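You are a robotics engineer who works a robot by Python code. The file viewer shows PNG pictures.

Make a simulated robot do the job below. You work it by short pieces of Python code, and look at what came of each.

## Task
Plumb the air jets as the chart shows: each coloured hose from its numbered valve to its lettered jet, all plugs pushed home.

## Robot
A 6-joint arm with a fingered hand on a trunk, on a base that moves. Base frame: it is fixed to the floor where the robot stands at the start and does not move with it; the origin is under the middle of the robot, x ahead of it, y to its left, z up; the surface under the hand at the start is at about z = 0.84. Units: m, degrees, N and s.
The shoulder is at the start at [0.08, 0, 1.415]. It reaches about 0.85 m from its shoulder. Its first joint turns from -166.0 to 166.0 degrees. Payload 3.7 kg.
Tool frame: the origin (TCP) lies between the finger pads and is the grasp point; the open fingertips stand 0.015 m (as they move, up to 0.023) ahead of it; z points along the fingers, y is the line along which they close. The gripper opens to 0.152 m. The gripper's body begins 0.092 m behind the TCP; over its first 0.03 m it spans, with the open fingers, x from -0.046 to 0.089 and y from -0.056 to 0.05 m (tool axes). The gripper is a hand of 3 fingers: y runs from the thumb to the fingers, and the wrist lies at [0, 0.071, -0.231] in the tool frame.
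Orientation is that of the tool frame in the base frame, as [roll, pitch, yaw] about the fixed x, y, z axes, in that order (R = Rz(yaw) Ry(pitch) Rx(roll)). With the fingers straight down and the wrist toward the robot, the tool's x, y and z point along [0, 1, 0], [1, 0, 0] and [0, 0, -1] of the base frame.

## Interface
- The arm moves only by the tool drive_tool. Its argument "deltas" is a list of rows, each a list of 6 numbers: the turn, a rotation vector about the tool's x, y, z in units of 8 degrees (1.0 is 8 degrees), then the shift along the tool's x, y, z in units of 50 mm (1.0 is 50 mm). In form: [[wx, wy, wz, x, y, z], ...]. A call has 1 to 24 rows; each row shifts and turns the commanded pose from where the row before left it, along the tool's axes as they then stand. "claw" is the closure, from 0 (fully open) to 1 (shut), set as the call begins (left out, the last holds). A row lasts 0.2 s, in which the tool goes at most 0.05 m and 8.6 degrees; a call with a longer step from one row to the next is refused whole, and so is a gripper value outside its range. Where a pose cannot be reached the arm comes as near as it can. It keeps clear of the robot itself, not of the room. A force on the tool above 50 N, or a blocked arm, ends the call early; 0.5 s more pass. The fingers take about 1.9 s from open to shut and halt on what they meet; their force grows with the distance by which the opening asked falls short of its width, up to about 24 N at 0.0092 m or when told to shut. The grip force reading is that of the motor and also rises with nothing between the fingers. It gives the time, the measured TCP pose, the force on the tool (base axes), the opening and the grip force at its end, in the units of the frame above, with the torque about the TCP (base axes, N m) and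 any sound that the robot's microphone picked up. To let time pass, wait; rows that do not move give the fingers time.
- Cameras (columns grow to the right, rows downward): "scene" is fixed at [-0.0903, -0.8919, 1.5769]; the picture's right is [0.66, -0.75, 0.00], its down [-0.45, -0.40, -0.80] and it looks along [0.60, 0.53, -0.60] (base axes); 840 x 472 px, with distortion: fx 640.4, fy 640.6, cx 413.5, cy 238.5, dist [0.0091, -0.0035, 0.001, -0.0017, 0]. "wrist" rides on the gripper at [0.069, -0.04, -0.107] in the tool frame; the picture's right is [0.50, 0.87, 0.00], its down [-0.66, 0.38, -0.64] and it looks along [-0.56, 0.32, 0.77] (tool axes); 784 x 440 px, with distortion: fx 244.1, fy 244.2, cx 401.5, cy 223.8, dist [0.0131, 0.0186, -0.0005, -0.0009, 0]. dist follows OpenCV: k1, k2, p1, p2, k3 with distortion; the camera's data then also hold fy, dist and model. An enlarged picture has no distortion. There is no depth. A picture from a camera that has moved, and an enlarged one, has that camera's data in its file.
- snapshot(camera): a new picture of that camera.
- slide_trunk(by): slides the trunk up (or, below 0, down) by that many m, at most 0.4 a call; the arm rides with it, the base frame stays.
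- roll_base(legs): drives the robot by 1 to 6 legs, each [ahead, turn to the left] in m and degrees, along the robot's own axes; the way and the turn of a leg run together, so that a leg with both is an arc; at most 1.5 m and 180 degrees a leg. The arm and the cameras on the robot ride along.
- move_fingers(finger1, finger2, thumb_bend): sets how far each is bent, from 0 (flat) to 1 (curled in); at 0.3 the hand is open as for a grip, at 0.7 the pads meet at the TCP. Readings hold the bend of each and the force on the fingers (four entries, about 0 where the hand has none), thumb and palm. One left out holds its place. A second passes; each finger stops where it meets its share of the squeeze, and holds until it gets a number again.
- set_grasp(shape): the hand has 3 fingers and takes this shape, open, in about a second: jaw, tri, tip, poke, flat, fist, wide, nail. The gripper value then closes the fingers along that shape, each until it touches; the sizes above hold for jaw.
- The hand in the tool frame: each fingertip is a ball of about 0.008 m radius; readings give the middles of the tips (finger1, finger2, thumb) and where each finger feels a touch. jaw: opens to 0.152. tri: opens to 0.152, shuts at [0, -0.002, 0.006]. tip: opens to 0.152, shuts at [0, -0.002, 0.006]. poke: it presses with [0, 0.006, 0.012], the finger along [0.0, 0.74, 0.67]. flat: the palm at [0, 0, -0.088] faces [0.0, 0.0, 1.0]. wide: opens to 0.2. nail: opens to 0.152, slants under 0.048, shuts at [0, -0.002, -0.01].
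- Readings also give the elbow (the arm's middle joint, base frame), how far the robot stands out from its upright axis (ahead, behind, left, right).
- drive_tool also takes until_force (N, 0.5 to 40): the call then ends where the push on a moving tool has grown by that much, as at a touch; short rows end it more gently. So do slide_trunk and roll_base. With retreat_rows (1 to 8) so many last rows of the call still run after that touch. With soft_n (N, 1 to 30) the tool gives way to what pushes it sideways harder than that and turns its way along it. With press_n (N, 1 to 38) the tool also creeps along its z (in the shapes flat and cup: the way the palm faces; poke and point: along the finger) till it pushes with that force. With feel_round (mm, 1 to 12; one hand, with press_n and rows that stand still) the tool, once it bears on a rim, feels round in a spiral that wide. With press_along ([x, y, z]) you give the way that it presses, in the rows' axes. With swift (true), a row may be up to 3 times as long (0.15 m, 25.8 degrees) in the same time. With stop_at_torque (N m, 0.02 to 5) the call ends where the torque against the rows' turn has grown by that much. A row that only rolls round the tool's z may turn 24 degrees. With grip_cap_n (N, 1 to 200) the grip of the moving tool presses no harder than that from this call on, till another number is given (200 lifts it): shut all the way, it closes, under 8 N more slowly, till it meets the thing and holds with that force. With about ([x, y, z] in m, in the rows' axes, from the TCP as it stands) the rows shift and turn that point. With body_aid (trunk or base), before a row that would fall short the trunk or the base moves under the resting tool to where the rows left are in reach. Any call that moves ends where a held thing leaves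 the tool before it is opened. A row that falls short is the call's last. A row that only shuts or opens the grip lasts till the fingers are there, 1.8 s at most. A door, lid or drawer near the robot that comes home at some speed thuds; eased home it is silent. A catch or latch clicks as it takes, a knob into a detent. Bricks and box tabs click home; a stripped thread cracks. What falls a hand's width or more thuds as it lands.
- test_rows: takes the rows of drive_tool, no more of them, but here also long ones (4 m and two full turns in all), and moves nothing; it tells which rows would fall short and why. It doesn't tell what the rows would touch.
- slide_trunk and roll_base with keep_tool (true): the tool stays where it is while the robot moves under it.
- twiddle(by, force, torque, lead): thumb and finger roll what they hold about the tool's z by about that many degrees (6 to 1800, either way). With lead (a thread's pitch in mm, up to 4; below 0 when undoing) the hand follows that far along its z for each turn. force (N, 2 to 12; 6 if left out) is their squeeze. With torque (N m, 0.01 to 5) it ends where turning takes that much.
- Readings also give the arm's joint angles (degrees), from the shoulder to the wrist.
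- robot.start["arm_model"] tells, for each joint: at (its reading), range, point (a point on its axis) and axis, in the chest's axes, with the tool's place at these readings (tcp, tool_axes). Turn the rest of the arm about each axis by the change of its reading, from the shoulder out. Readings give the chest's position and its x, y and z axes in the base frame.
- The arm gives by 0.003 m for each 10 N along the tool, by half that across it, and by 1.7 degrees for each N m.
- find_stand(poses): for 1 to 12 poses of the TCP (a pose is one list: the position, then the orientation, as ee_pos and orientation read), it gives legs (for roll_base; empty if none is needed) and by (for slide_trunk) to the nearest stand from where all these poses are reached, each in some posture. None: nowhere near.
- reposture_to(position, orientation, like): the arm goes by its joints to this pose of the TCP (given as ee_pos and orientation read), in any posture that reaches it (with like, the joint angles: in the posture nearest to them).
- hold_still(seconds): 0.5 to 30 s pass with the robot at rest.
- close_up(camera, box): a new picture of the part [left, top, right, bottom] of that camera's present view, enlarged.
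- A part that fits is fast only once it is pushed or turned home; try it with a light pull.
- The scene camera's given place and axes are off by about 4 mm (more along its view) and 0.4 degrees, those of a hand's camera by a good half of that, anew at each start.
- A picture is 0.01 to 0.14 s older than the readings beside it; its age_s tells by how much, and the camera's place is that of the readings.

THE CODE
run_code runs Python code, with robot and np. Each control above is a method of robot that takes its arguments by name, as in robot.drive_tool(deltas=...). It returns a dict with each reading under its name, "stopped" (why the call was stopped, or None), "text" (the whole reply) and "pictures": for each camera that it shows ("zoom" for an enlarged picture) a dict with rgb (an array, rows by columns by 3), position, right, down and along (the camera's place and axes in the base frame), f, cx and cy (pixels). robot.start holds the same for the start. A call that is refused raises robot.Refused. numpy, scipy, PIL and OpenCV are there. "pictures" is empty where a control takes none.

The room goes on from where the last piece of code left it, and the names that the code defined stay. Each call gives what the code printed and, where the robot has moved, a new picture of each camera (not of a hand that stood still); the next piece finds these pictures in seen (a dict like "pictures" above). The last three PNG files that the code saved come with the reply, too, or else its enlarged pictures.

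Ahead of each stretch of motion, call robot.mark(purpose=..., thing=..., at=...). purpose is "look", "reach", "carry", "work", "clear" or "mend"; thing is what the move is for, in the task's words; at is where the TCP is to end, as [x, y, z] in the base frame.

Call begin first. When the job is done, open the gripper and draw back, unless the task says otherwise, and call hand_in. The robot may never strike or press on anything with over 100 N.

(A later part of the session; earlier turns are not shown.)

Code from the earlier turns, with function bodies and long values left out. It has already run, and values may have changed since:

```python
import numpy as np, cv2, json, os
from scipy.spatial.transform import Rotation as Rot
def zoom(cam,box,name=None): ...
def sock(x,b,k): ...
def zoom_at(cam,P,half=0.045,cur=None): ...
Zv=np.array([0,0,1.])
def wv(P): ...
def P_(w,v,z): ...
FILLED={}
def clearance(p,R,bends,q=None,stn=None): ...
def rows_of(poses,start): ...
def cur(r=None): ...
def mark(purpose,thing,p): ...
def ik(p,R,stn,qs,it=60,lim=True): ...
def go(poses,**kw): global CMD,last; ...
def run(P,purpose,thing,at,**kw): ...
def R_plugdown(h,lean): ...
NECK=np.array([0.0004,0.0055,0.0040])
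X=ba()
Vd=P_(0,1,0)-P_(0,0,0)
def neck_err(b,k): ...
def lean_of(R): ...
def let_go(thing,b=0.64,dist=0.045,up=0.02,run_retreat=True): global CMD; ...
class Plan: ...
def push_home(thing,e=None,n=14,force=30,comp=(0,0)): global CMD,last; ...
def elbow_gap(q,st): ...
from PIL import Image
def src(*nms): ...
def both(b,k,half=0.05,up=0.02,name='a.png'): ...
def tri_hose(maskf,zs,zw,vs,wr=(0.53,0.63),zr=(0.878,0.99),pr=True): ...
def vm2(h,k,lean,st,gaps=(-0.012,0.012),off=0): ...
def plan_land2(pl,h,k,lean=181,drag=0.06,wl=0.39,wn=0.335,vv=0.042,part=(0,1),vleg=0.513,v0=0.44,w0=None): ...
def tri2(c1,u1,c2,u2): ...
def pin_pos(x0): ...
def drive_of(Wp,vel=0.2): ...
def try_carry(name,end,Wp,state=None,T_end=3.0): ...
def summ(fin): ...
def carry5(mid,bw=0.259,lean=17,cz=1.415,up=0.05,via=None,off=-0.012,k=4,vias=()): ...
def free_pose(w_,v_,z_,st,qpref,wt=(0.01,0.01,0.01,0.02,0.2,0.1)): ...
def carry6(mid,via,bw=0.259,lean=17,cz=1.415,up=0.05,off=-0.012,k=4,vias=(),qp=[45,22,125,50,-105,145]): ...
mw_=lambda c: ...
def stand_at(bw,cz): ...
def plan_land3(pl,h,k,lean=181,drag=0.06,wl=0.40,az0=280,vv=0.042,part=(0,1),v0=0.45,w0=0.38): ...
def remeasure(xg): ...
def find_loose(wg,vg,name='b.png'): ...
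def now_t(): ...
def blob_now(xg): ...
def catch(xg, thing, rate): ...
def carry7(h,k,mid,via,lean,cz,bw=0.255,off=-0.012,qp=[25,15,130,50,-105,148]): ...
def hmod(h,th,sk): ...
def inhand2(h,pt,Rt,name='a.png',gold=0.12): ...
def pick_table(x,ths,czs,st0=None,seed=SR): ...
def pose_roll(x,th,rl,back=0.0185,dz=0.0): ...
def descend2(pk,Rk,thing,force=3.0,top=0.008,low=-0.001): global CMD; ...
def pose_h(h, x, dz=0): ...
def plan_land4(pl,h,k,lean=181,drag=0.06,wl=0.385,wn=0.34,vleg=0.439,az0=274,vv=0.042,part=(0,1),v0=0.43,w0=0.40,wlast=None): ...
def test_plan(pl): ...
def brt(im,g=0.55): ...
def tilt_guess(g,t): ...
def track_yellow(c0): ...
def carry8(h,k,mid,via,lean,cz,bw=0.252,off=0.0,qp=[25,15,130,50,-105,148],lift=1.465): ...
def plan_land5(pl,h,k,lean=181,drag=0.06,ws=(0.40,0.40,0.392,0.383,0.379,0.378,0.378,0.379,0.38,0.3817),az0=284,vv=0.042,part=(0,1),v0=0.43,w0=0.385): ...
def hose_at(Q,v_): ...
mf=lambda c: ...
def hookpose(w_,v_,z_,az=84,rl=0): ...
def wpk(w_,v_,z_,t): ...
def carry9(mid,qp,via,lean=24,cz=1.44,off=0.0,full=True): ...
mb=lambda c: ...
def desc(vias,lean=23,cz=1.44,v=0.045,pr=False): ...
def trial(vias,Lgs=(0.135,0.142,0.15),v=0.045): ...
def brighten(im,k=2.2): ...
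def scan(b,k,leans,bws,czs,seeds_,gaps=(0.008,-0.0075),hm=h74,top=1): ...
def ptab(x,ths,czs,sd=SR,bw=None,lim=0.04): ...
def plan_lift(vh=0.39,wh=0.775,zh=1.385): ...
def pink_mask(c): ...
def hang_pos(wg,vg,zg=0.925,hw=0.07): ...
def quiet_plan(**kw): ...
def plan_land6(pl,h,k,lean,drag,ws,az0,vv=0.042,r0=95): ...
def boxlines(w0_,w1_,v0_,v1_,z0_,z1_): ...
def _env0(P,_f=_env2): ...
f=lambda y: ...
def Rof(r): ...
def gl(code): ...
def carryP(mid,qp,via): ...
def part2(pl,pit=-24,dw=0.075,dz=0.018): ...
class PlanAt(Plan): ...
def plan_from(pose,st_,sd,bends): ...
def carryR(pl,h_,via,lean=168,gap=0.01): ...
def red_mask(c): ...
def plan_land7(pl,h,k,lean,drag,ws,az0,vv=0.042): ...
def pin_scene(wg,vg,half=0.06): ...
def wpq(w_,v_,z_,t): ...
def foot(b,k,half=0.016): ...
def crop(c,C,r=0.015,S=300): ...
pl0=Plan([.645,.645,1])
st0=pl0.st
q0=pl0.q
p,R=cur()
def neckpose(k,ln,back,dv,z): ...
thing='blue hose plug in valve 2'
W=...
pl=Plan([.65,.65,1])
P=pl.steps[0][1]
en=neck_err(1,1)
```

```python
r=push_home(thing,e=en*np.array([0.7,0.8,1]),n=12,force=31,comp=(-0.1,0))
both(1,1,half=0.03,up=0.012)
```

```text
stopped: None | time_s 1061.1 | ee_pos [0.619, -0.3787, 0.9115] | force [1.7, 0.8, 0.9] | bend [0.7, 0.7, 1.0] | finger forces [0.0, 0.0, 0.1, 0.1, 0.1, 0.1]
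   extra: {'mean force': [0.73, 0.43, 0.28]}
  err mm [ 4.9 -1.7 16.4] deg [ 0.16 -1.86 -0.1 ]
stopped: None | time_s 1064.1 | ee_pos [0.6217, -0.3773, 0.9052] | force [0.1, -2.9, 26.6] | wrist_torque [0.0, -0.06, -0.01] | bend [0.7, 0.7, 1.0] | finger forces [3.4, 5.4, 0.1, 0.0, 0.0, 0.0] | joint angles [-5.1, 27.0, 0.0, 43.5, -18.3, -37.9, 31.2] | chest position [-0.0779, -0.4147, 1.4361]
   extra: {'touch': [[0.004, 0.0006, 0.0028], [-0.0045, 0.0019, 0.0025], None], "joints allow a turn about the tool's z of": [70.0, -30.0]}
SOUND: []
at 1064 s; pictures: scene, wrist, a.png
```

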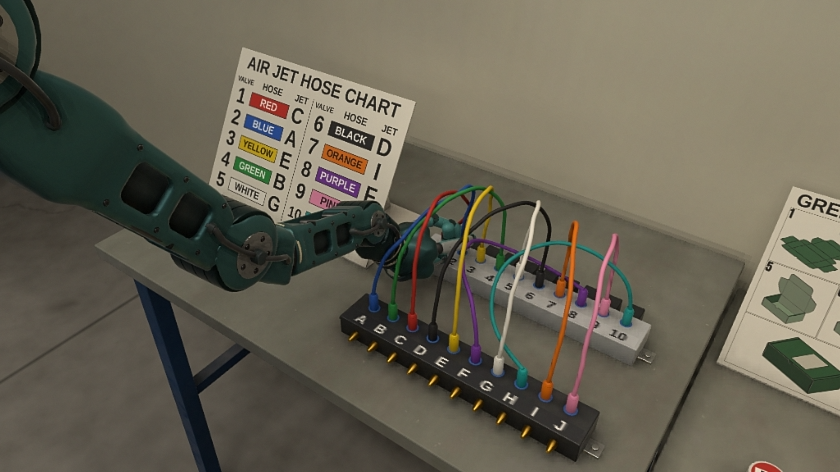

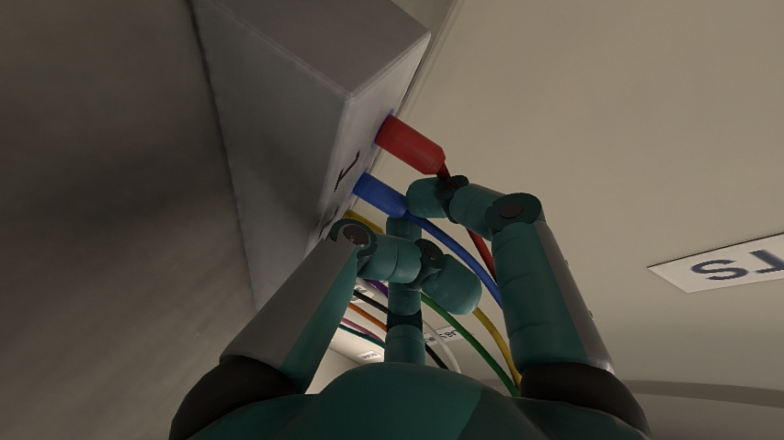

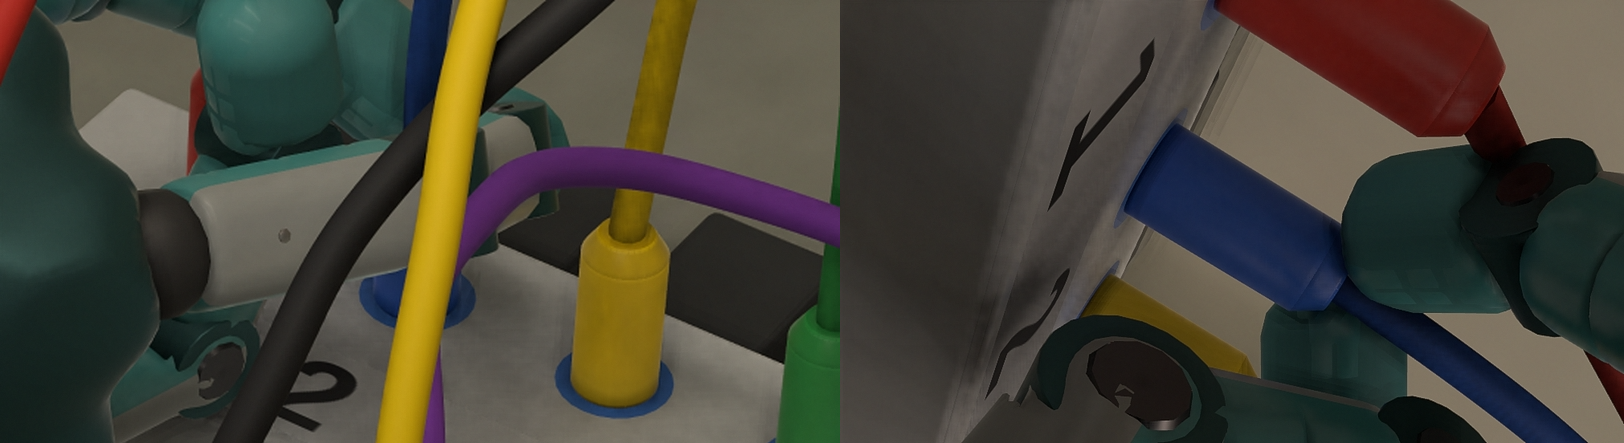

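```python
let_go(thing,b=0.65,run_retreat=False)
ims=[zoom_at('wrist',sock(X,1,k)+[0,0,0.004],0.018)['rgb'] for k in (0,1)]
Image.fromarray(np.hstack([brighten(i) for i in ims])).save('a.png')
def outpose(w_,v_,z_,ln,th=74):
    R_=R_plugdown(np.array([0,0,0,th,0.]),ln); return (P_(w_,v_,z_)-R_@NECK,R_)
W=[neckpose(1,163,0.012,0.001,0.038)+(0.4,),neckpose(1,161.5,0.028,0.002,0.046)+(0.5,),outpose(0.535,0.405,0.935,164)+(0.7,),outpose(0.495,0.355,0.955,168),outpose(0.44,0.30,0.995,170,68),outpose(0.385,0.25,1.05,170,58)]
pl=Plan([.65,.65,1]); pl.arm(W,v=0.045,w=6,sm=0.6,show=0.02); print(pl.ok)
for f_ in pl.fr:
    p_,R_=f_[1],f_[2]; print(np.round(wv(p_+R_@NECK),3),round(lean_of(R_),1),np.round(wv(R_[:,2]),2),'elb %.3f'%elbow_gap(f_[3],f_[4]),{k:(round(float(v[0]),4),v[1]) for k,v in clearance(p_,R_,[.65,.65,1],f_[3],f_[4]).items() if v[0]<0.015})
```

```text
err mm [ 3.3 -1.9  4.3] deg [ 0.09 -0.63 -0.1 ]
stopped: None | time_s 1064.9 | ee_pos [0.6201, -0.3775, 0.9071] | force [2.5, -1.1, 8.7] | wrist_torque [0.02, -0.05, 0.04] | bend [0.7, 0.7, 1.0] | finger forces [0.6, 0.9, 0.0, 0.0, 0.0, 0.0] | joint angles [-5.2, 25.2, 0.0, 48.8, -16.6, -42.3, 29.2] | chest position [-0.0737, -0.4139, 1.4368]
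   extra: {'touch': [[0.0041, -0.0008, 0.0037], [-0.0046, -0.0015, 0.0038], None], "joints allow a turn about the tool's z of": [90.0, -50.0]}
stopped: None | time_s 1066.2 | ee_pos [0.6153, -0.3757, 0.9016] | force [-1.3, -0.7, 1.0] | bend [0.65, 0.65, 1.0] | finger forces [0.1, 0.1, 0.0, 0.0, 0.0, 0.1]
   extra: {'mean force': [-0.01, -0.39, 3.19]}
rows 10 ikerr 0.0000 margin 3 (9, [-37, 8, 117, -14, -112, 39]) max dq 11 end [-37, 8, 117, -14, -112, 39] {'chart': (0.0199, 'cam', 0), 'plug3': (0.0131, 'f2.tip', 0), 'plugA': (0.0197, 'body', 2), 'plug2': (0.004, 'f1.tip', 0), 'plug1': (0.0056, 'f1.tip', 0), 'h_purple': (0.0087, 'f2.0', 0), 'h_green': (0.0146, 'flange', 0), 'h_yellow': (0.0139, 'f2.tip', 0), 'h_blue': (-0.0287, 'flange', 0), 'h_red': (-0.0043, 'f1.1', 0)}
True
[0.579 0.438 0.906] 163.3 [ 0.92  0.28 -0.28] elb 0.316 {'valves': (0.0124, 'f3.0'), 'chart': (0.0137, 'cam'), 'plug3': (0.0065, 'f2.tip'), 'plug2': (-0.0001, 'f2.tip'), 'plug1': (0.0, 'f1.tip'), 'h_purple': (0.0093, 'f2.0'), 'h_green': (0.0133, 'flange'), 'h_yellow': (0.0082, 'f2.tip'), 'h_blue': (-0.0284, 'flange'), 'h_red': (-0.0091, 'f1.1')}
[0.571 0.437 0.912] 162.9 [ 0.92  0.28 -0.28] elb 0.303 {'plug3': (0.0131, 'f2.tip'), 'plug2': (0.004, 'f1.tip'), 'plug1': (0.0056, 'f1.tip'), 'h_purple': (0.0087, 'f2.0'), 'h_green': (0.0146, 'flange'), 'h_yellow': (0.0139, 'f2.tip'), 'h_blue': (-0.0287, 'flange'), 'h_red': (-0.0043, 'f1.1')}
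[0.558 0.43  0.922] 162.4 [ 0.92  0.29 -0.28] elb 0.284 {'plug1': (0.0145, 'f1.tip'), 'h_purple': (0.0143, 'f2.0'), 'h_blue': (-0.0197, 'flange'), 'h_red': (0.0068, 'f1.tip')}
[0.541 0.413 0.931] 163.3 [ 0.92  0.28 -0.28] elb 0.262 {'h_blue': (-0.0143, 'flange')}
[0.52  0.387 0.942] 165.4 [ 0.93  0.24 -0.28] elb 0.239 {'h_blue': (-0.0046, 'body')}
[0.496 0.358 0.956] 167.5 [ 0.94  0.21 -0.29] elb 0.216 {}
[0.471 0.331 0.973] 168.8 [ 0.93  0.18 -0.32] elb 0.201 {}
[0.446 0.306 0.992] 169.6 [ 0.91  0.17 -0.37] elb 0.193 {}
[0.422 0.283 1.014] 170.0 [ 0.89  0.16 -0.43] elb 0.194 {}
[0.399 0.263 1.036] 170.0 [ 0.86  0.15 -0.49] elb 0.201 {}
[0.385 0.25  1.05 ] 170.0 [ 0.84  0.15 -0.53] elb 0.208 {}
[0.385 0.25  1.05 ] 170.0 [ 0.84  0.15 -0.53] elb 0.208 {}
at 1066 s; pictures: scene, wrist, a.png
```

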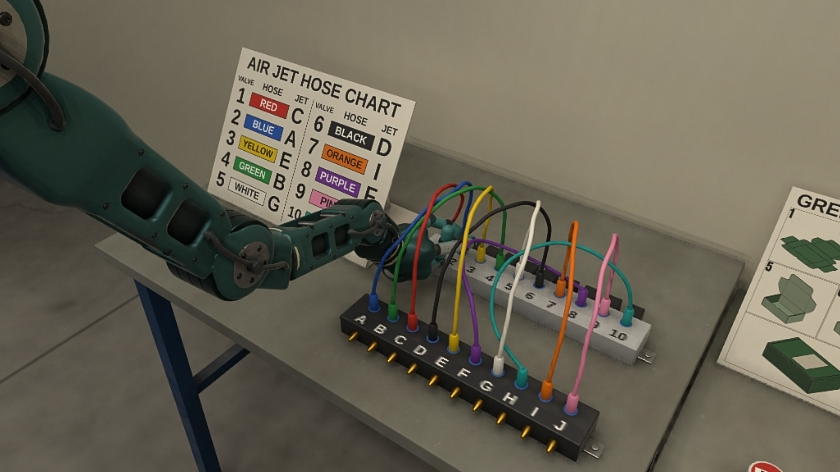

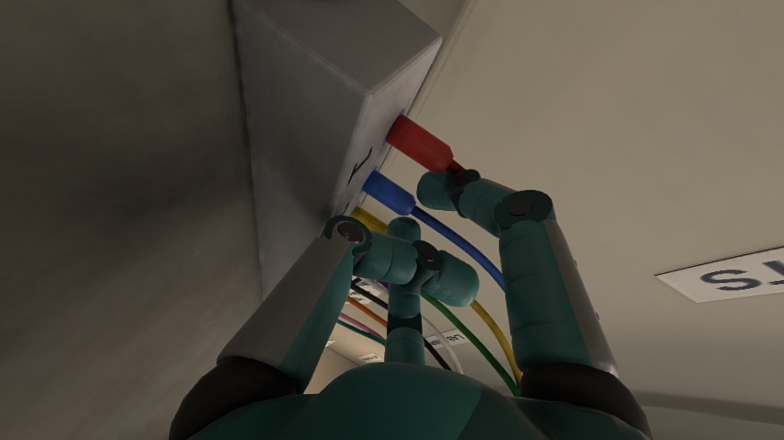

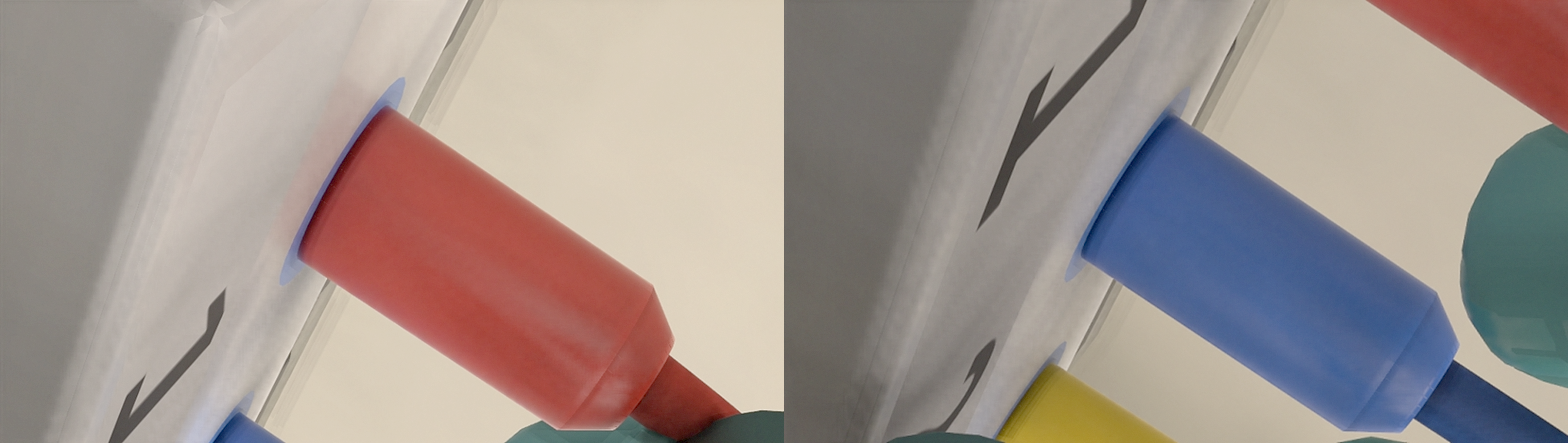

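```python
CMD=cur()
W1=[neckpose(1,163,0.012,0.001,0.038)+(0.3,),neckpose(1,161.5,0.030,0.002,0.046)+(0.4,),outpose(0.533,0.405,0.935,164)+(0.6,),outpose(0.495,0.355,0.955,168,72),outpose(0.44,0.295,0.985,168,62)]
W2=[outpose(0.39,0.245,1.02,165,50),outpose(0.34,0.20,1.06,160,36)]
pl=Plan([.65,.65,1]); pl.arm(W1+W2,v=0.045,w=7,sm=0.6,show=0.02); print(pl.ok)
for i,f_ in enumerate(pl.fr):
    p_,R_=f_[1],f_[2]; print(i,np.round(wv(p_+R_@NECK),3),round(lean_of(R_),1),np.round(wv(R_[:,2]),2),np.round(f_[3]).astype(int),'elb %.3f'%elbow_gap(f_[3],f_[4]),{k:(round(float(v[0]),4),v[1]) for k,v in clearance(p_,R_,[.65,.65,1],f_[3],f_[4]).items() if v[0]<0.012}, 'OPEN', min((round(float(v[0]),3),k) for k,v in clearance(p_,R_,[.3,.3,.3],f_[3],f_[4]).items()))
P=pl.steps[0][1]; print(len(P)); print(robot.test_rows(deltas=rows_of(P,CMD))['text'][:200]); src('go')
```

```text
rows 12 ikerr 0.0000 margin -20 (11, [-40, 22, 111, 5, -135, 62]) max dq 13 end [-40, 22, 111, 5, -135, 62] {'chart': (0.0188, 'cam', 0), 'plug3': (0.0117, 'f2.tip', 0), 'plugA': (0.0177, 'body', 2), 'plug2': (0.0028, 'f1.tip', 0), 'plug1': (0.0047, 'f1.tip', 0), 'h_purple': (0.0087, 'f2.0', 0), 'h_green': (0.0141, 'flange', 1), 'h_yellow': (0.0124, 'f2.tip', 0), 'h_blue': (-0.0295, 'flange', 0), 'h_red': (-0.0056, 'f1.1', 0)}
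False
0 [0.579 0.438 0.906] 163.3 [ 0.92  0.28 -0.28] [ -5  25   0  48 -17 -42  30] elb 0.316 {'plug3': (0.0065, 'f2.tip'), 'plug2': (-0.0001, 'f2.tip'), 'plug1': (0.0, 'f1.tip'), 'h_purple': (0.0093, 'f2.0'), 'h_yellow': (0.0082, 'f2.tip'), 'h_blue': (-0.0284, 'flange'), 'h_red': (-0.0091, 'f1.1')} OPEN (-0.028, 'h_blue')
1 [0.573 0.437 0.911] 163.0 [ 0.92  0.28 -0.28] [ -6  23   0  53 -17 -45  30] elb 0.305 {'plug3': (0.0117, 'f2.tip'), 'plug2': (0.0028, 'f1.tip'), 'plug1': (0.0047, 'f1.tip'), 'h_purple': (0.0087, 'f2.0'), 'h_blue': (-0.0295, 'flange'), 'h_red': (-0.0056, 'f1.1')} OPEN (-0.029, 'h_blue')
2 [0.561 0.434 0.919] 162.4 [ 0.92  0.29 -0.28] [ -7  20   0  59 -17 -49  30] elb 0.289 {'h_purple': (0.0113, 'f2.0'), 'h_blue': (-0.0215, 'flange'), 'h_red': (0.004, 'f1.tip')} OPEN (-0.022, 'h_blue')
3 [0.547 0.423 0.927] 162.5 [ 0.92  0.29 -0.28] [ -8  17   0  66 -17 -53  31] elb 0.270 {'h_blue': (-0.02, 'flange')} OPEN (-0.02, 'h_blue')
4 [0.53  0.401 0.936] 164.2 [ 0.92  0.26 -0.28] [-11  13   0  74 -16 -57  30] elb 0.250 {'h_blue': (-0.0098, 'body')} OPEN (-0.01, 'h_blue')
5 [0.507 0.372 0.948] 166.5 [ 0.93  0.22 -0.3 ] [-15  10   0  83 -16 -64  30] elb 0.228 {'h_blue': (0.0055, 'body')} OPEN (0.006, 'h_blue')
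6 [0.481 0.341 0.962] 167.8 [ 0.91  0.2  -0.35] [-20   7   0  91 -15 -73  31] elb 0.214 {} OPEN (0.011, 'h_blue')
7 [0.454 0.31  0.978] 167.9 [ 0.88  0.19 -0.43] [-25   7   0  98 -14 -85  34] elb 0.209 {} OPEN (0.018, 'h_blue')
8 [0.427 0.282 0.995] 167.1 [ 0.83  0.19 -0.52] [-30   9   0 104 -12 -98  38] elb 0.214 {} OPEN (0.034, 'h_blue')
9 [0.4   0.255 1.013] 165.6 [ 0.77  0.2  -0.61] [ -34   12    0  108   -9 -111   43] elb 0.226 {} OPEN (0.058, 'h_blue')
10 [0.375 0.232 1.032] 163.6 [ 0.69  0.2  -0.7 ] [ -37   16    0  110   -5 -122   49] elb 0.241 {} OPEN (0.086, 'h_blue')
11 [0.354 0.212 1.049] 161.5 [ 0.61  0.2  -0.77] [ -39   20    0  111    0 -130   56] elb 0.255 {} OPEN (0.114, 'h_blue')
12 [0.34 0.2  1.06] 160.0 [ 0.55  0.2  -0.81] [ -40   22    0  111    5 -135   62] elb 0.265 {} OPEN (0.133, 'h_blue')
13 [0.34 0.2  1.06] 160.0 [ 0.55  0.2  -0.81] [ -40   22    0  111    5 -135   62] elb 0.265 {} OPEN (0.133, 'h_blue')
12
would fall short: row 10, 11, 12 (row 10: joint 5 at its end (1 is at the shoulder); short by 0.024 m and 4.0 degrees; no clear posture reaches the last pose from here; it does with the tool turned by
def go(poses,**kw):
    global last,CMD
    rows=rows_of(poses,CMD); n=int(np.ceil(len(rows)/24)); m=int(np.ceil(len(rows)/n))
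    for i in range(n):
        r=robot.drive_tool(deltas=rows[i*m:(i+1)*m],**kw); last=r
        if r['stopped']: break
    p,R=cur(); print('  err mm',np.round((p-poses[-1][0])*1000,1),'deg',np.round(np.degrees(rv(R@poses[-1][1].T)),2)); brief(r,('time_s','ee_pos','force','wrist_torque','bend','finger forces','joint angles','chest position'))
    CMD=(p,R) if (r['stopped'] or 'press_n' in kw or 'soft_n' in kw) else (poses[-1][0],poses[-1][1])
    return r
at 1066 s; pictures: scene, wrist
```

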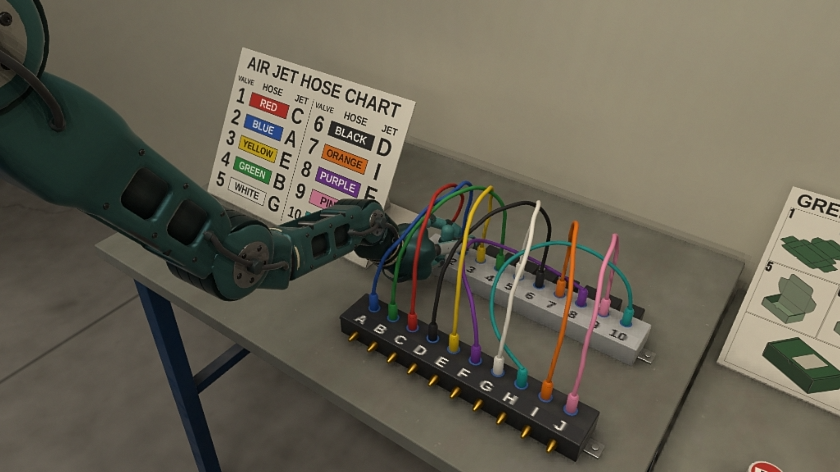

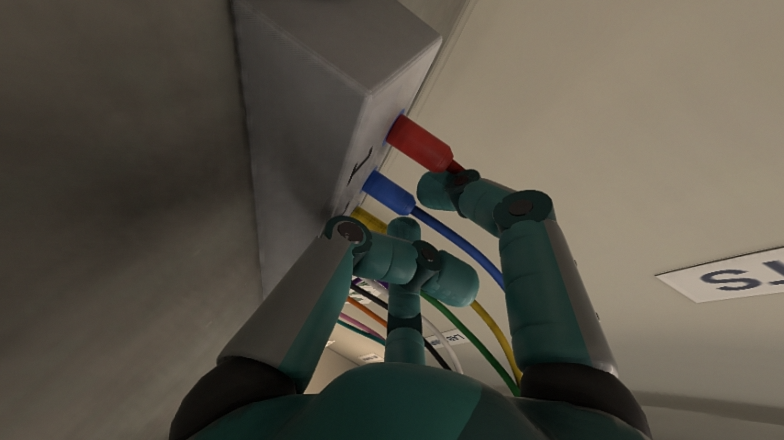

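```python
W1=[neckpose(1,163,0.012,0.001,0.038)+(0.3,),neckpose(1,161.5,0.030,0.002,0.046)+(0.4,),outpose(0.533,0.405,0.935,164)+(0.6,),outpose(0.495,0.355,0.955,168),outpose(0.44,0.29,0.985,172)]
W2=[outpose(0.395,0.235,1.015,176,77),outpose(0.36,0.185,1.045,181,81)]
pl=Plan([.65,.65,1]); pl.arm(W1+W2,v=0.045,w=7,sm=0.6,show=0.02); print(pl.ok)
for i,f_ in enumerate(pl.fr):
    p_,R_=f_[1],f_[2]; print(i,np.round(wv(p_+R_@NECK),3),round(lean_of(R_),1),np.round(f_[3]).astype(int),'elb %.3f'%elbow_gap(f_[3],f_[4]),'chart %.3f'%clearance(p_,R_,[.65,.65,1],f_[3],f_[4])['chart'][0], 'OPEN', min((round(float(v[0]),3),k) for k,v in clearance(p_,R_,[.3,.3,.3],f_[3],f_[4]).items()))
P=pl.steps[0][1]; print(len(P)); print(robot.test_rows(deltas=rows_of(P,CMD))['text'][:200])
```

```text
rows 12 ikerr 0.0000 margin 34 (11, [-53, -3, 112, -31, -81, 47]) max dq 8 end [-53, -3, 112, -31, -81, 47] {'valves': (0.0196, 'f3.0', 0), 'chart': (0.0185, 'cam', 0), 'plug3': (0.0113, 'f2.tip', 0), 'plugA': (0.0178, 'body', 2), 'plug2': (0.0025, 'f1.tip', 0), 'plug1': (0.0044, 'f1.tip', 0), 'h_purple': (0.0089, 'f2.0', 0), 'h_green': (0.0139, 'flange', 1), 'h_yellow': (0.0121, 'f2.tip', 0), 'h_blue': (-0.0296, 'flange', 0), 'h_red': (-0.006, 'f1.1', 0)}
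True
0 [0.579 0.438 0.906] 163.3 [ -5  25   0  48 -17 -42  30] elb 0.316 chart 0.014 OPEN (-0.028, 'h_blue')
1 [0.573 0.437 0.911] 163.1 [ -6  23   0  52 -17 -45  30] elb 0.306 chart 0.018 OPEN (-0.03, 'h_blue')
2 [0.563 0.434 0.918] 162.5 [ -7  20   0  59 -17 -48  30] elb 0.291 chart 0.027 OPEN (-0.023, 'h_blue')
3 [0.549 0.425 0.926] 162.4 [ -8  17   0  65 -17 -52  31] elb 0.273 chart 0.039 OPEN (-0.021, 'h_blue')
4 [0.534 0.407 0.934] 163.8 [-11  14   0  72 -17 -56  31] elb 0.254 chart 0.043 OPEN (-0.01, 'h_blue')
5 [0.514 0.38  0.945] 166.0 [-14  10   0  80 -17 -60  31] elb 0.232 chart 0.038 OPEN (-0.0, 'h_blue')
6 [0.49  0.35  0.958] 168.2 [-19   7   0  87 -17 -64  32] elb 0.210 chart 0.043 OPEN (0.013, 'h_blue')
7 [0.465 0.32  0.971] 170.2 [-24   4   0  94 -19 -69  34] elb 0.192 chart 0.062 OPEN (0.013, 'h_blue')
8 [0.441 0.291 0.985] 172.0 [-30   1   0 100 -20 -73  37] elb 0.177 chart 0.090 OPEN (0.028, 'h_blue')
9 [0.417 0.261 1.001] 174.1 [-36  -1   0 104 -23 -76  40] elb 0.165 chart 0.120 OPEN (0.054, 'h_blue')
10 [0.393 0.232 1.017] 176.5 [-43  -2   0 108 -26 -78  44] elb 0.157 chart 0.149 OPEN (0.082, 'table')
11 [0.373 0.203 1.034] 179.2 [-49  -3   0 110 -29 -80  46] elb 0.153 chart 0.175 OPEN (0.099, 'table')
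12 [0.36  0.185 1.045] 181.0 [-53  -3   0 112 -31 -81  47] elb 0.152 chart 0.192 OPEN (0.109, 'table')
13 [0.36  0.185 1.045] 181.0 [-53  -3   0 112 -31 -81  47] elb 0.152 chart 0.192 OPEN (0.109, 'table')
12
every row is in reach
fingertips at the last pose, as now bent (base frame): [[0.38, -0.133, 1.049], [0.384, -0.164, 1.049], [0.34, -0.153, 1.076]]
at 1066 s; pictures: scene, wrist
```

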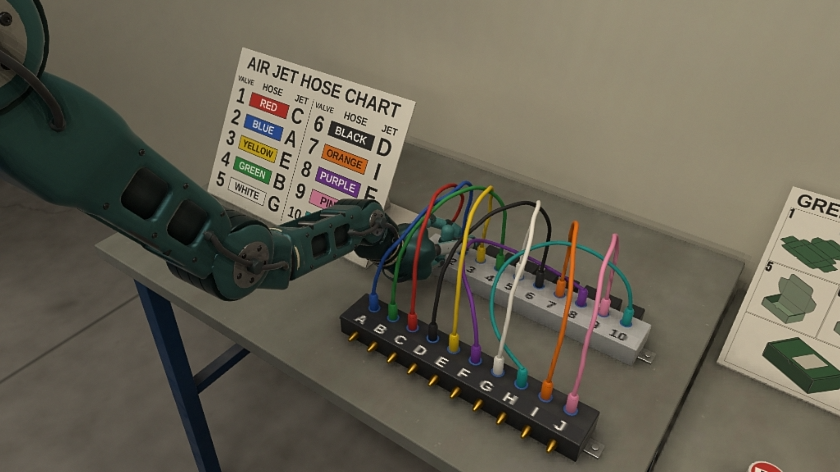

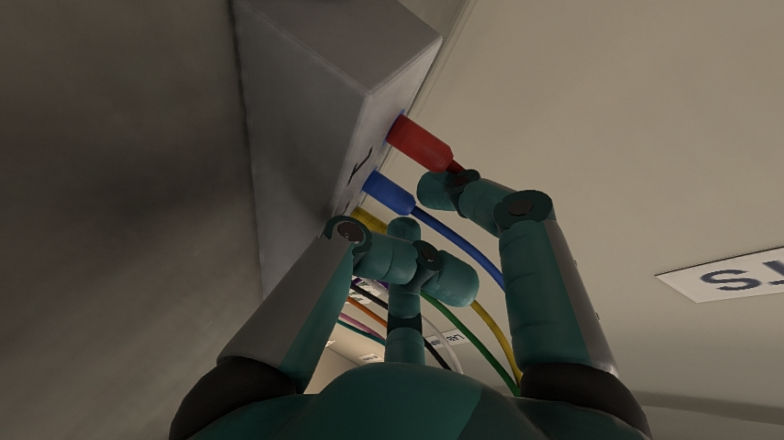

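```python
mark('clear','hoses and plugs',P[-1][0])
r=go(P[:7])
if not r['stopped'] and np.linalg.norm(cur()[0]-P[6][0])<0.01:
    r=go(P[7:],claw=0.0)
print(r['text'][:700])
```

```text
err mm [ 1.1 -2.3  3.3] deg [0.12 0.32 0.35]
stopped: None | time_s 1068.1 | ee_pos [0.4915, -0.2728, 0.9703] | force [-0.2, 0.4, -0.6] | wrist_torque [0.0, 0.03, 0.0] | bend [0.65, 0.65, 0.99] | finger forces [0.1, 0.1, 0.1, 0.0, 0.1, 0.0] | joint angles [-23.3, 3.2, 0.0, 95.5, -17.7, -69.8, 33.0] | chest position [-0.0726, -0.4132, 1.4361]
   extra: {"joints allow a turn about the tool's z of": [90.0, -200.0]}
  err mm [ 0.3 -1.5  5.6] deg [-0.12  0.19  0.  ]
stopped: None | time_s 1069.6 | ee_pos [0.3727, -0.1495, 1.0458] | force [0.8, -0.8, 0.2] | wrist_torque [0.04, 0.03, -0.04] | bend [0.34, 0.34, 0.36] | finger forces [0.0, 0.1, 0.0, 0.1, 0.1, 0.1] | joint angles [-52.7, -2.7, 0.0, 112.9, -30.3, -82.4, 46.3] | chest position [-0.0731, -0.413, 1.4361]
   extra: {"joints allow a turn about the tool's z of": [90.0, -250.0]}
time_s: 1069.6
ee_pos: [0.3727, -0.1495, 1.0458]
orientation: [99.2, 0.1, 96.9]
force: [0.8, -0.8, 0.2]
wrist_torque: [0.04, 0.03, -0.04]
grip_width: 0.1292
finger_force: 0.0
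shape: jaw
bend: [0.34, 0.34, 0.36]
finger forces: [0.0, 0.1, 0.0, 0.1, 0.1, 0.1]
fingertips: [[0.0677, 0.0397, 0.0057], [-0.0673, 0.0381, 0.0075], [0.0007, -0.0778, 0.0055]]
joint angles: [-52.7, -2.7, 0.0, 112.9, -30.3, -82.4, 46.3]
elbow: [0.0159, -0.39, 1.0947]
joints allow a turn about the tool's z of: [90.0, -250.0]
trunk travel left (down, up): [-0.797, 0.043]
robot x, y, heading: [-0.075, -0.4158, 4.2]
stands out: [0.49, 0.268, 0.319, 0.304]
chest position: [-0.0731, -0.413, 1.4361]
chest axes: [[0.9974, 0.0721,
at 1070 s; pictures: scene, wrist
```

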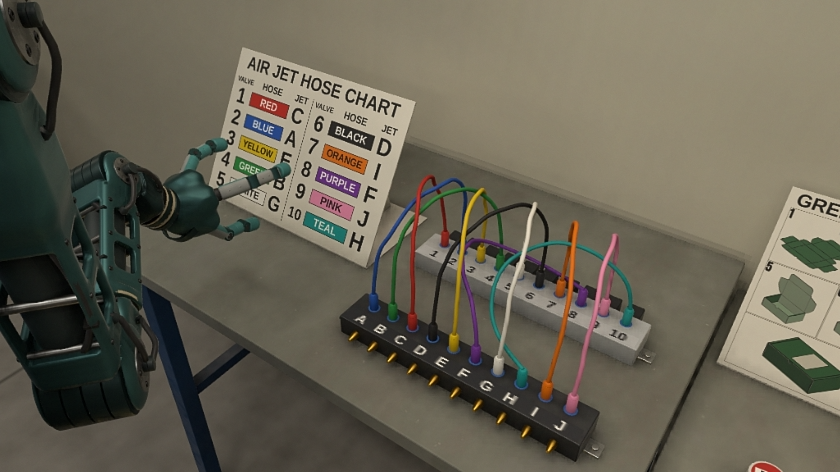

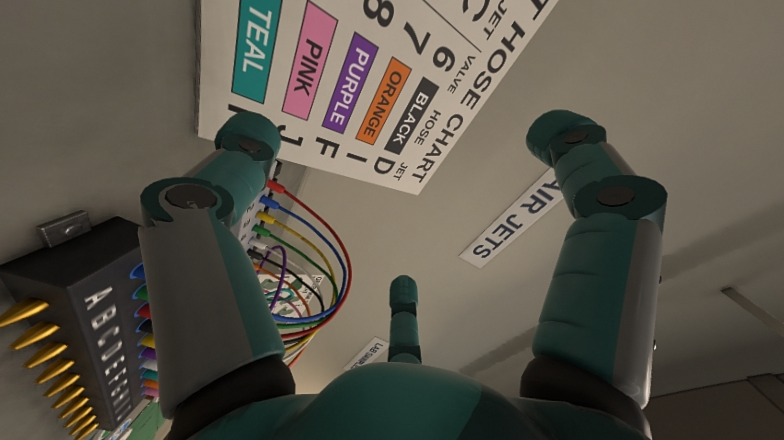

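```python
r=robot.hold_still(seconds=2.0); print(r['bend'],r['grip_width'],[l for l in r['text'].split('\n') if 'heard' in l])
FT={(b,k):foot(b,k) for b in (0,1) for k in range(10)}
T=[]
for b in (0,1):
    for k in range(10):
        im=np.ascontiguousarray(brighten(crop(FT[b,k],sock(X,b,k),S=280))); cv2.putText(im,('ABCDEFGHIJ'[k] if b==0 else str(k+1))+' '+FILLED[b,k],(4,20),0,0.6,(255,255,255),2); T.append(im)
Image.fromarray(np.vstack([np.hstack(T[i:i+5]) for i in range(0,20,5)])).save('a.png')
z=zoom('scene',[300,150,700,472]); Image.fromarray(cv2.resize(z['rgb'],None,fx=1.6,fy=1.6,interpolation=cv2.INTER_CUBIC)).save('b.png')
now=robot.snapshot(camera='scene')['pictures']['scene']['rgb']
Image.fromarray(np.vstack([robot.start['pictures']['scene']['rgb'],now])).save('c.png')
```

```text
[0.3, 0.3, 0.3] 0.1515 []
at 1072 s; pictures: scene, wrist, a.png, b.png, c.png
```

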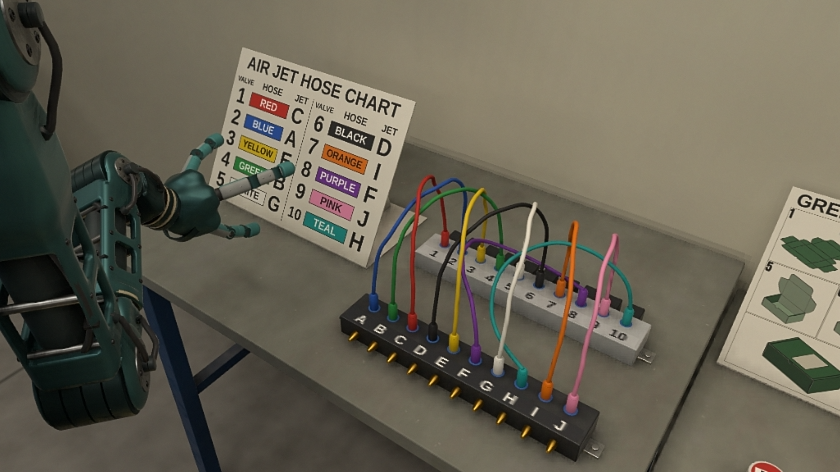

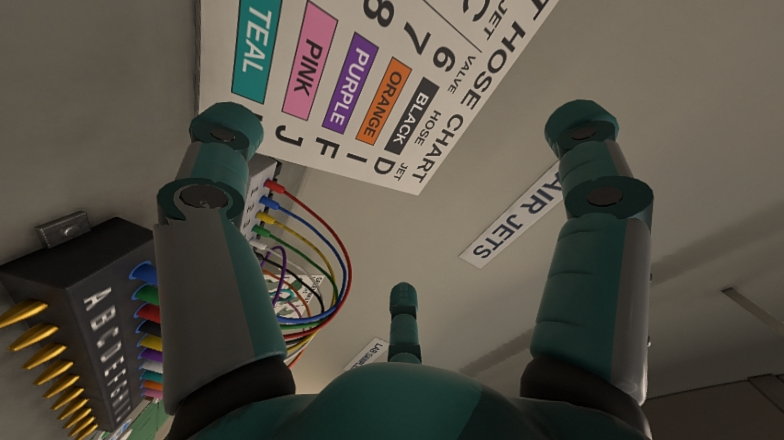

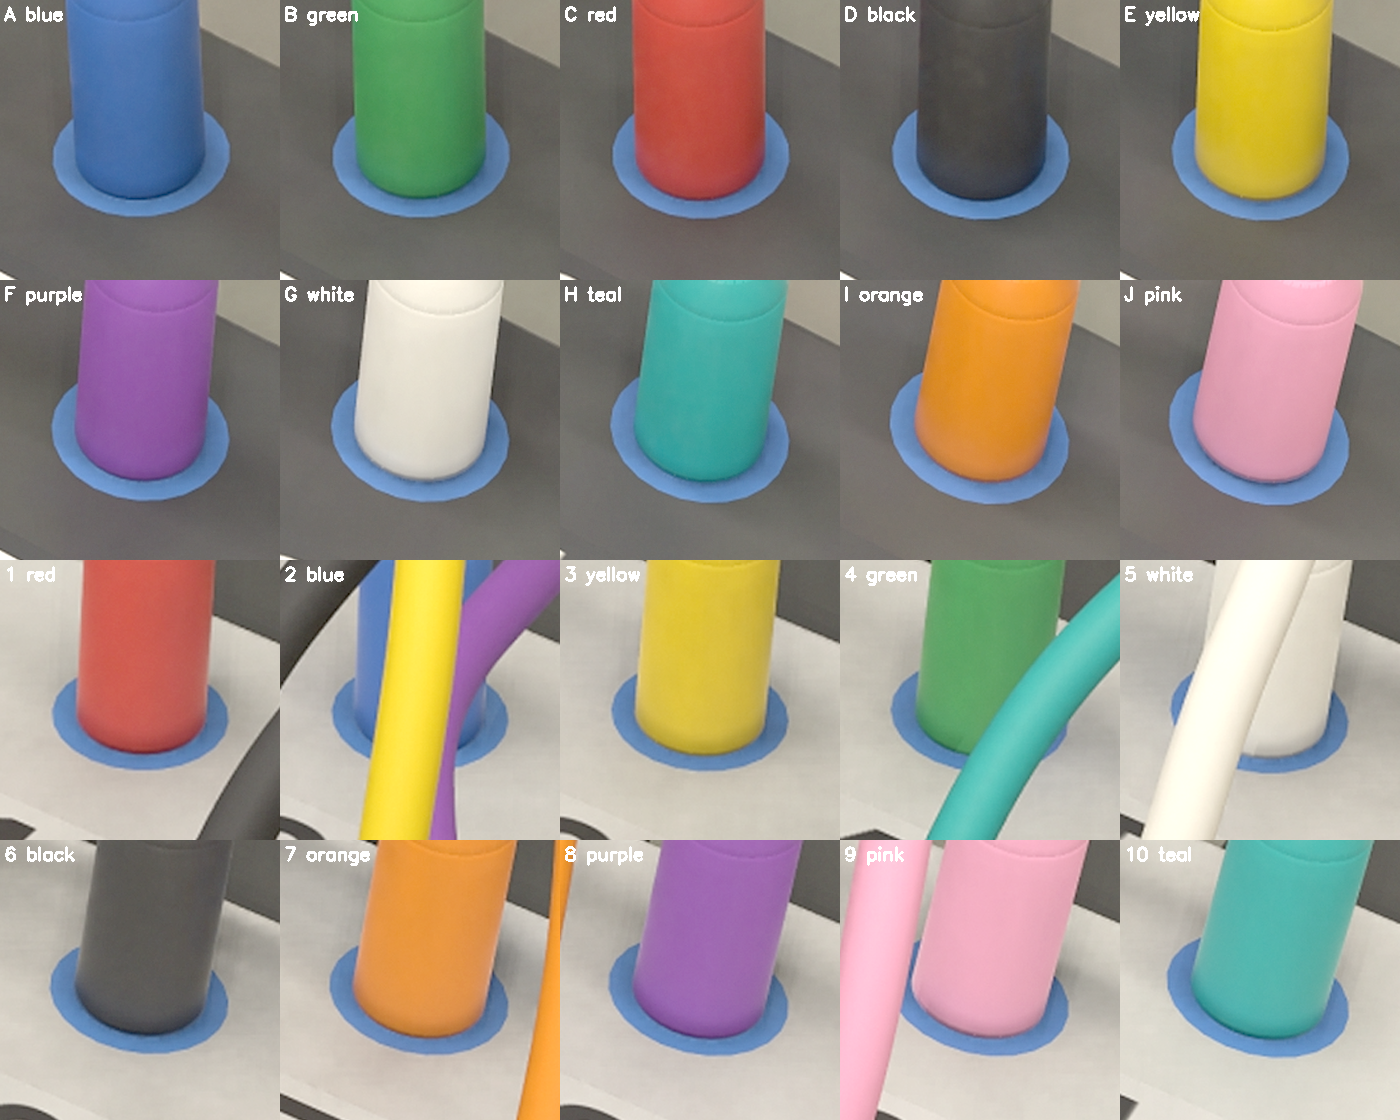

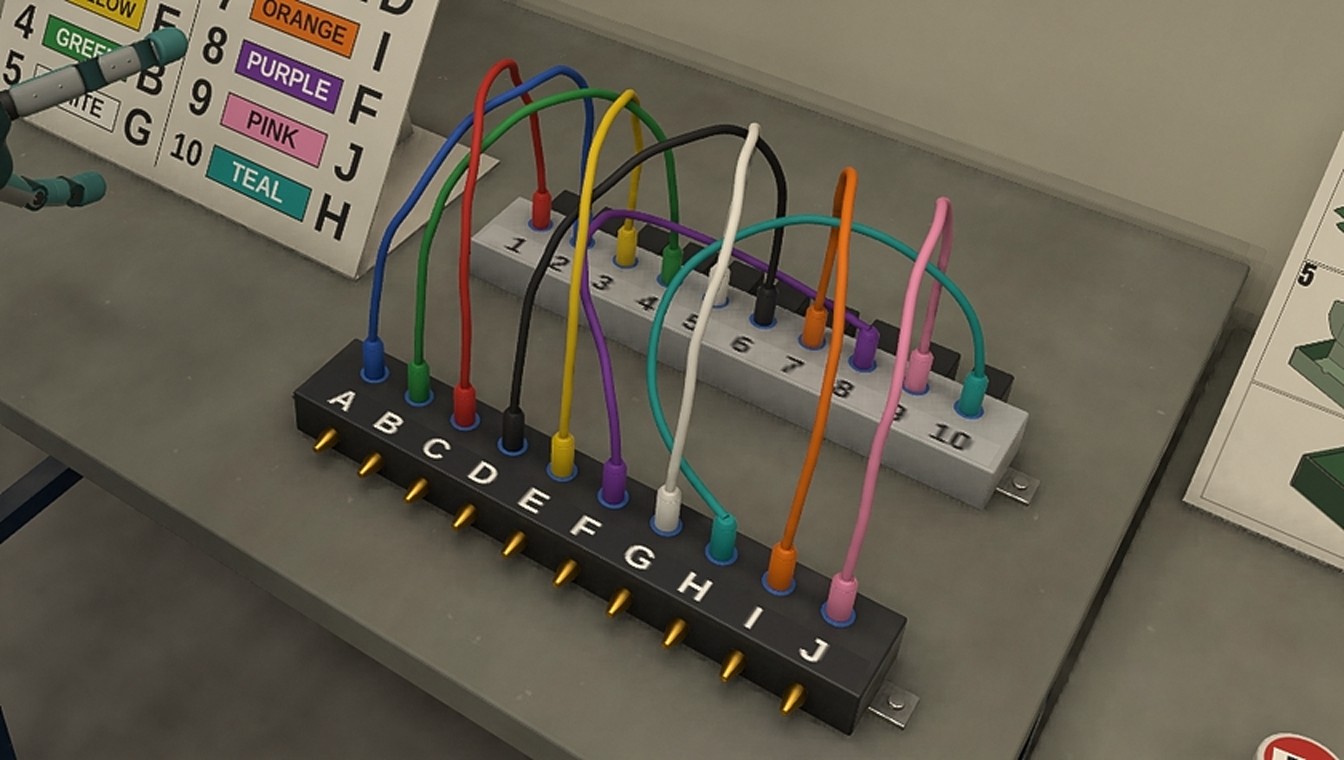

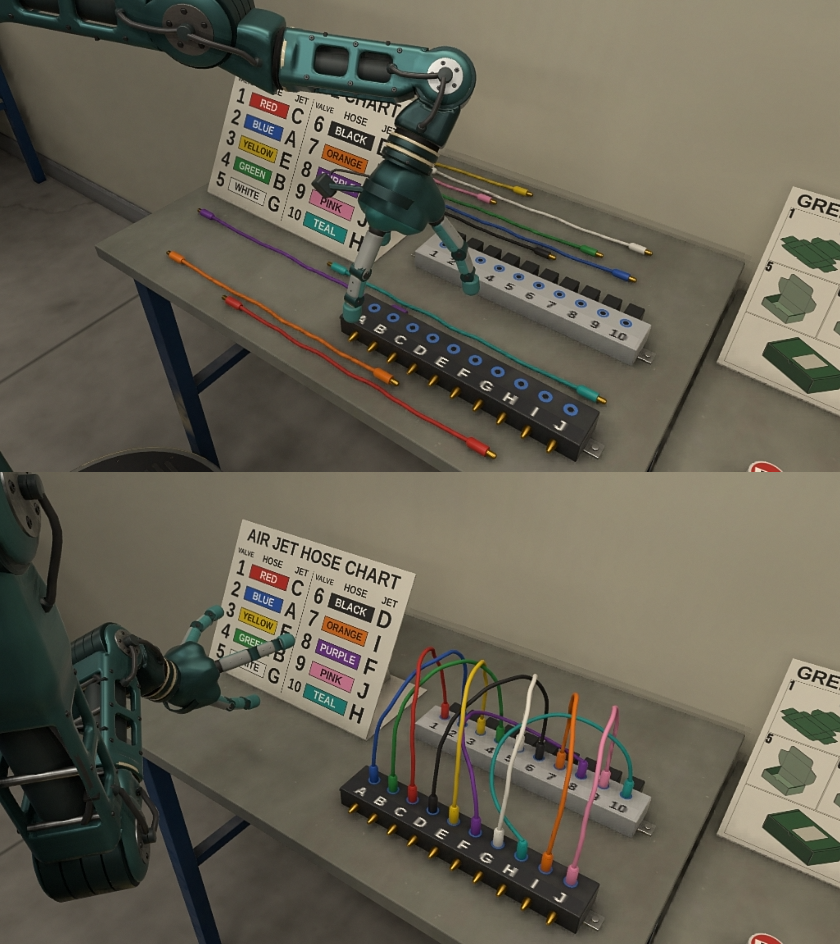

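```python
c=zoom_at('wrist',sock(X,1,2)+[0,0,0.012],0.055)
Image.fromarray(cv2.resize(brighten(c['rgb']),None,fx=1.8,fy=1.8,interpolation=cv2.INTER_CUBIC)).save('a.png')
```

```text
at 1072 s; pictures: a.png
```

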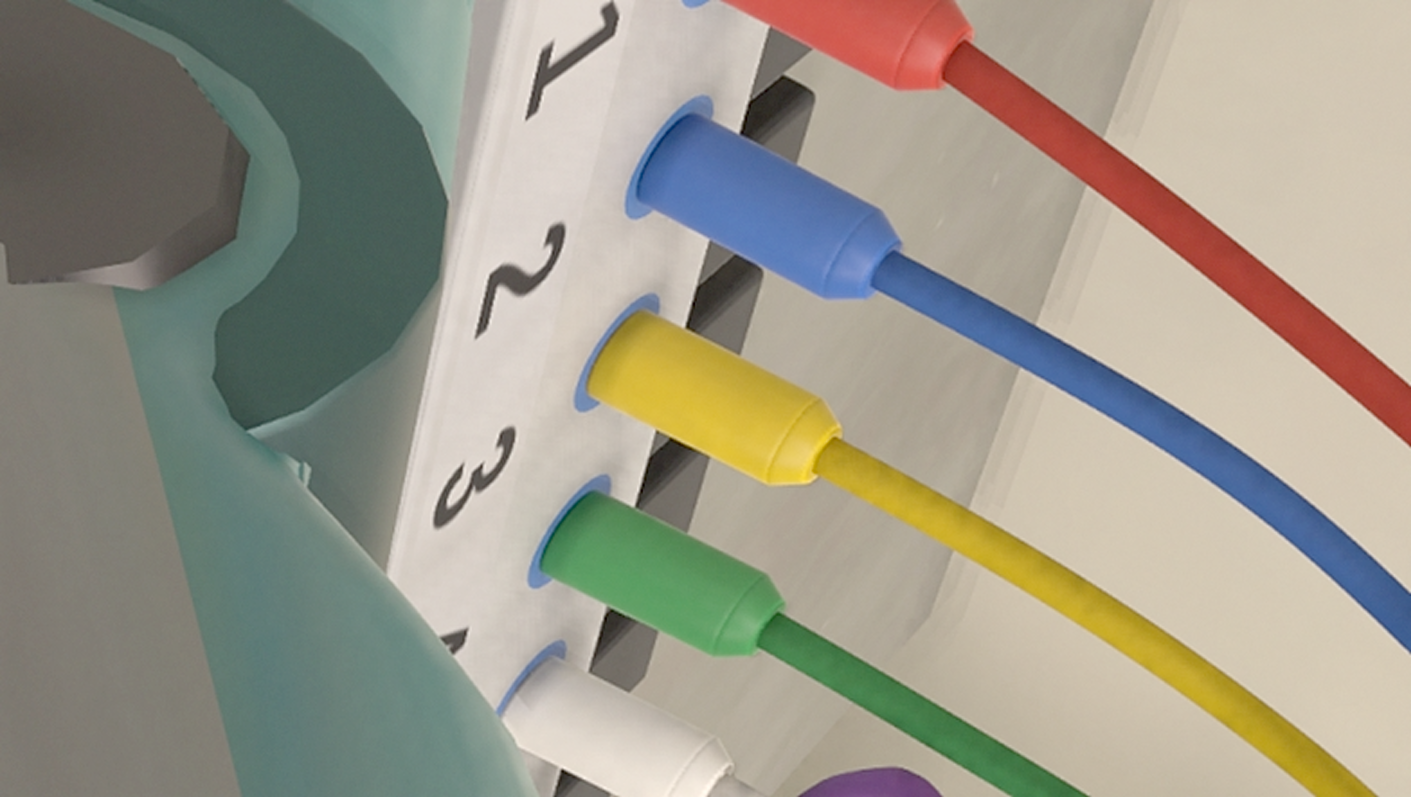

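Request:
hand_in()

```text
Handed in.
```

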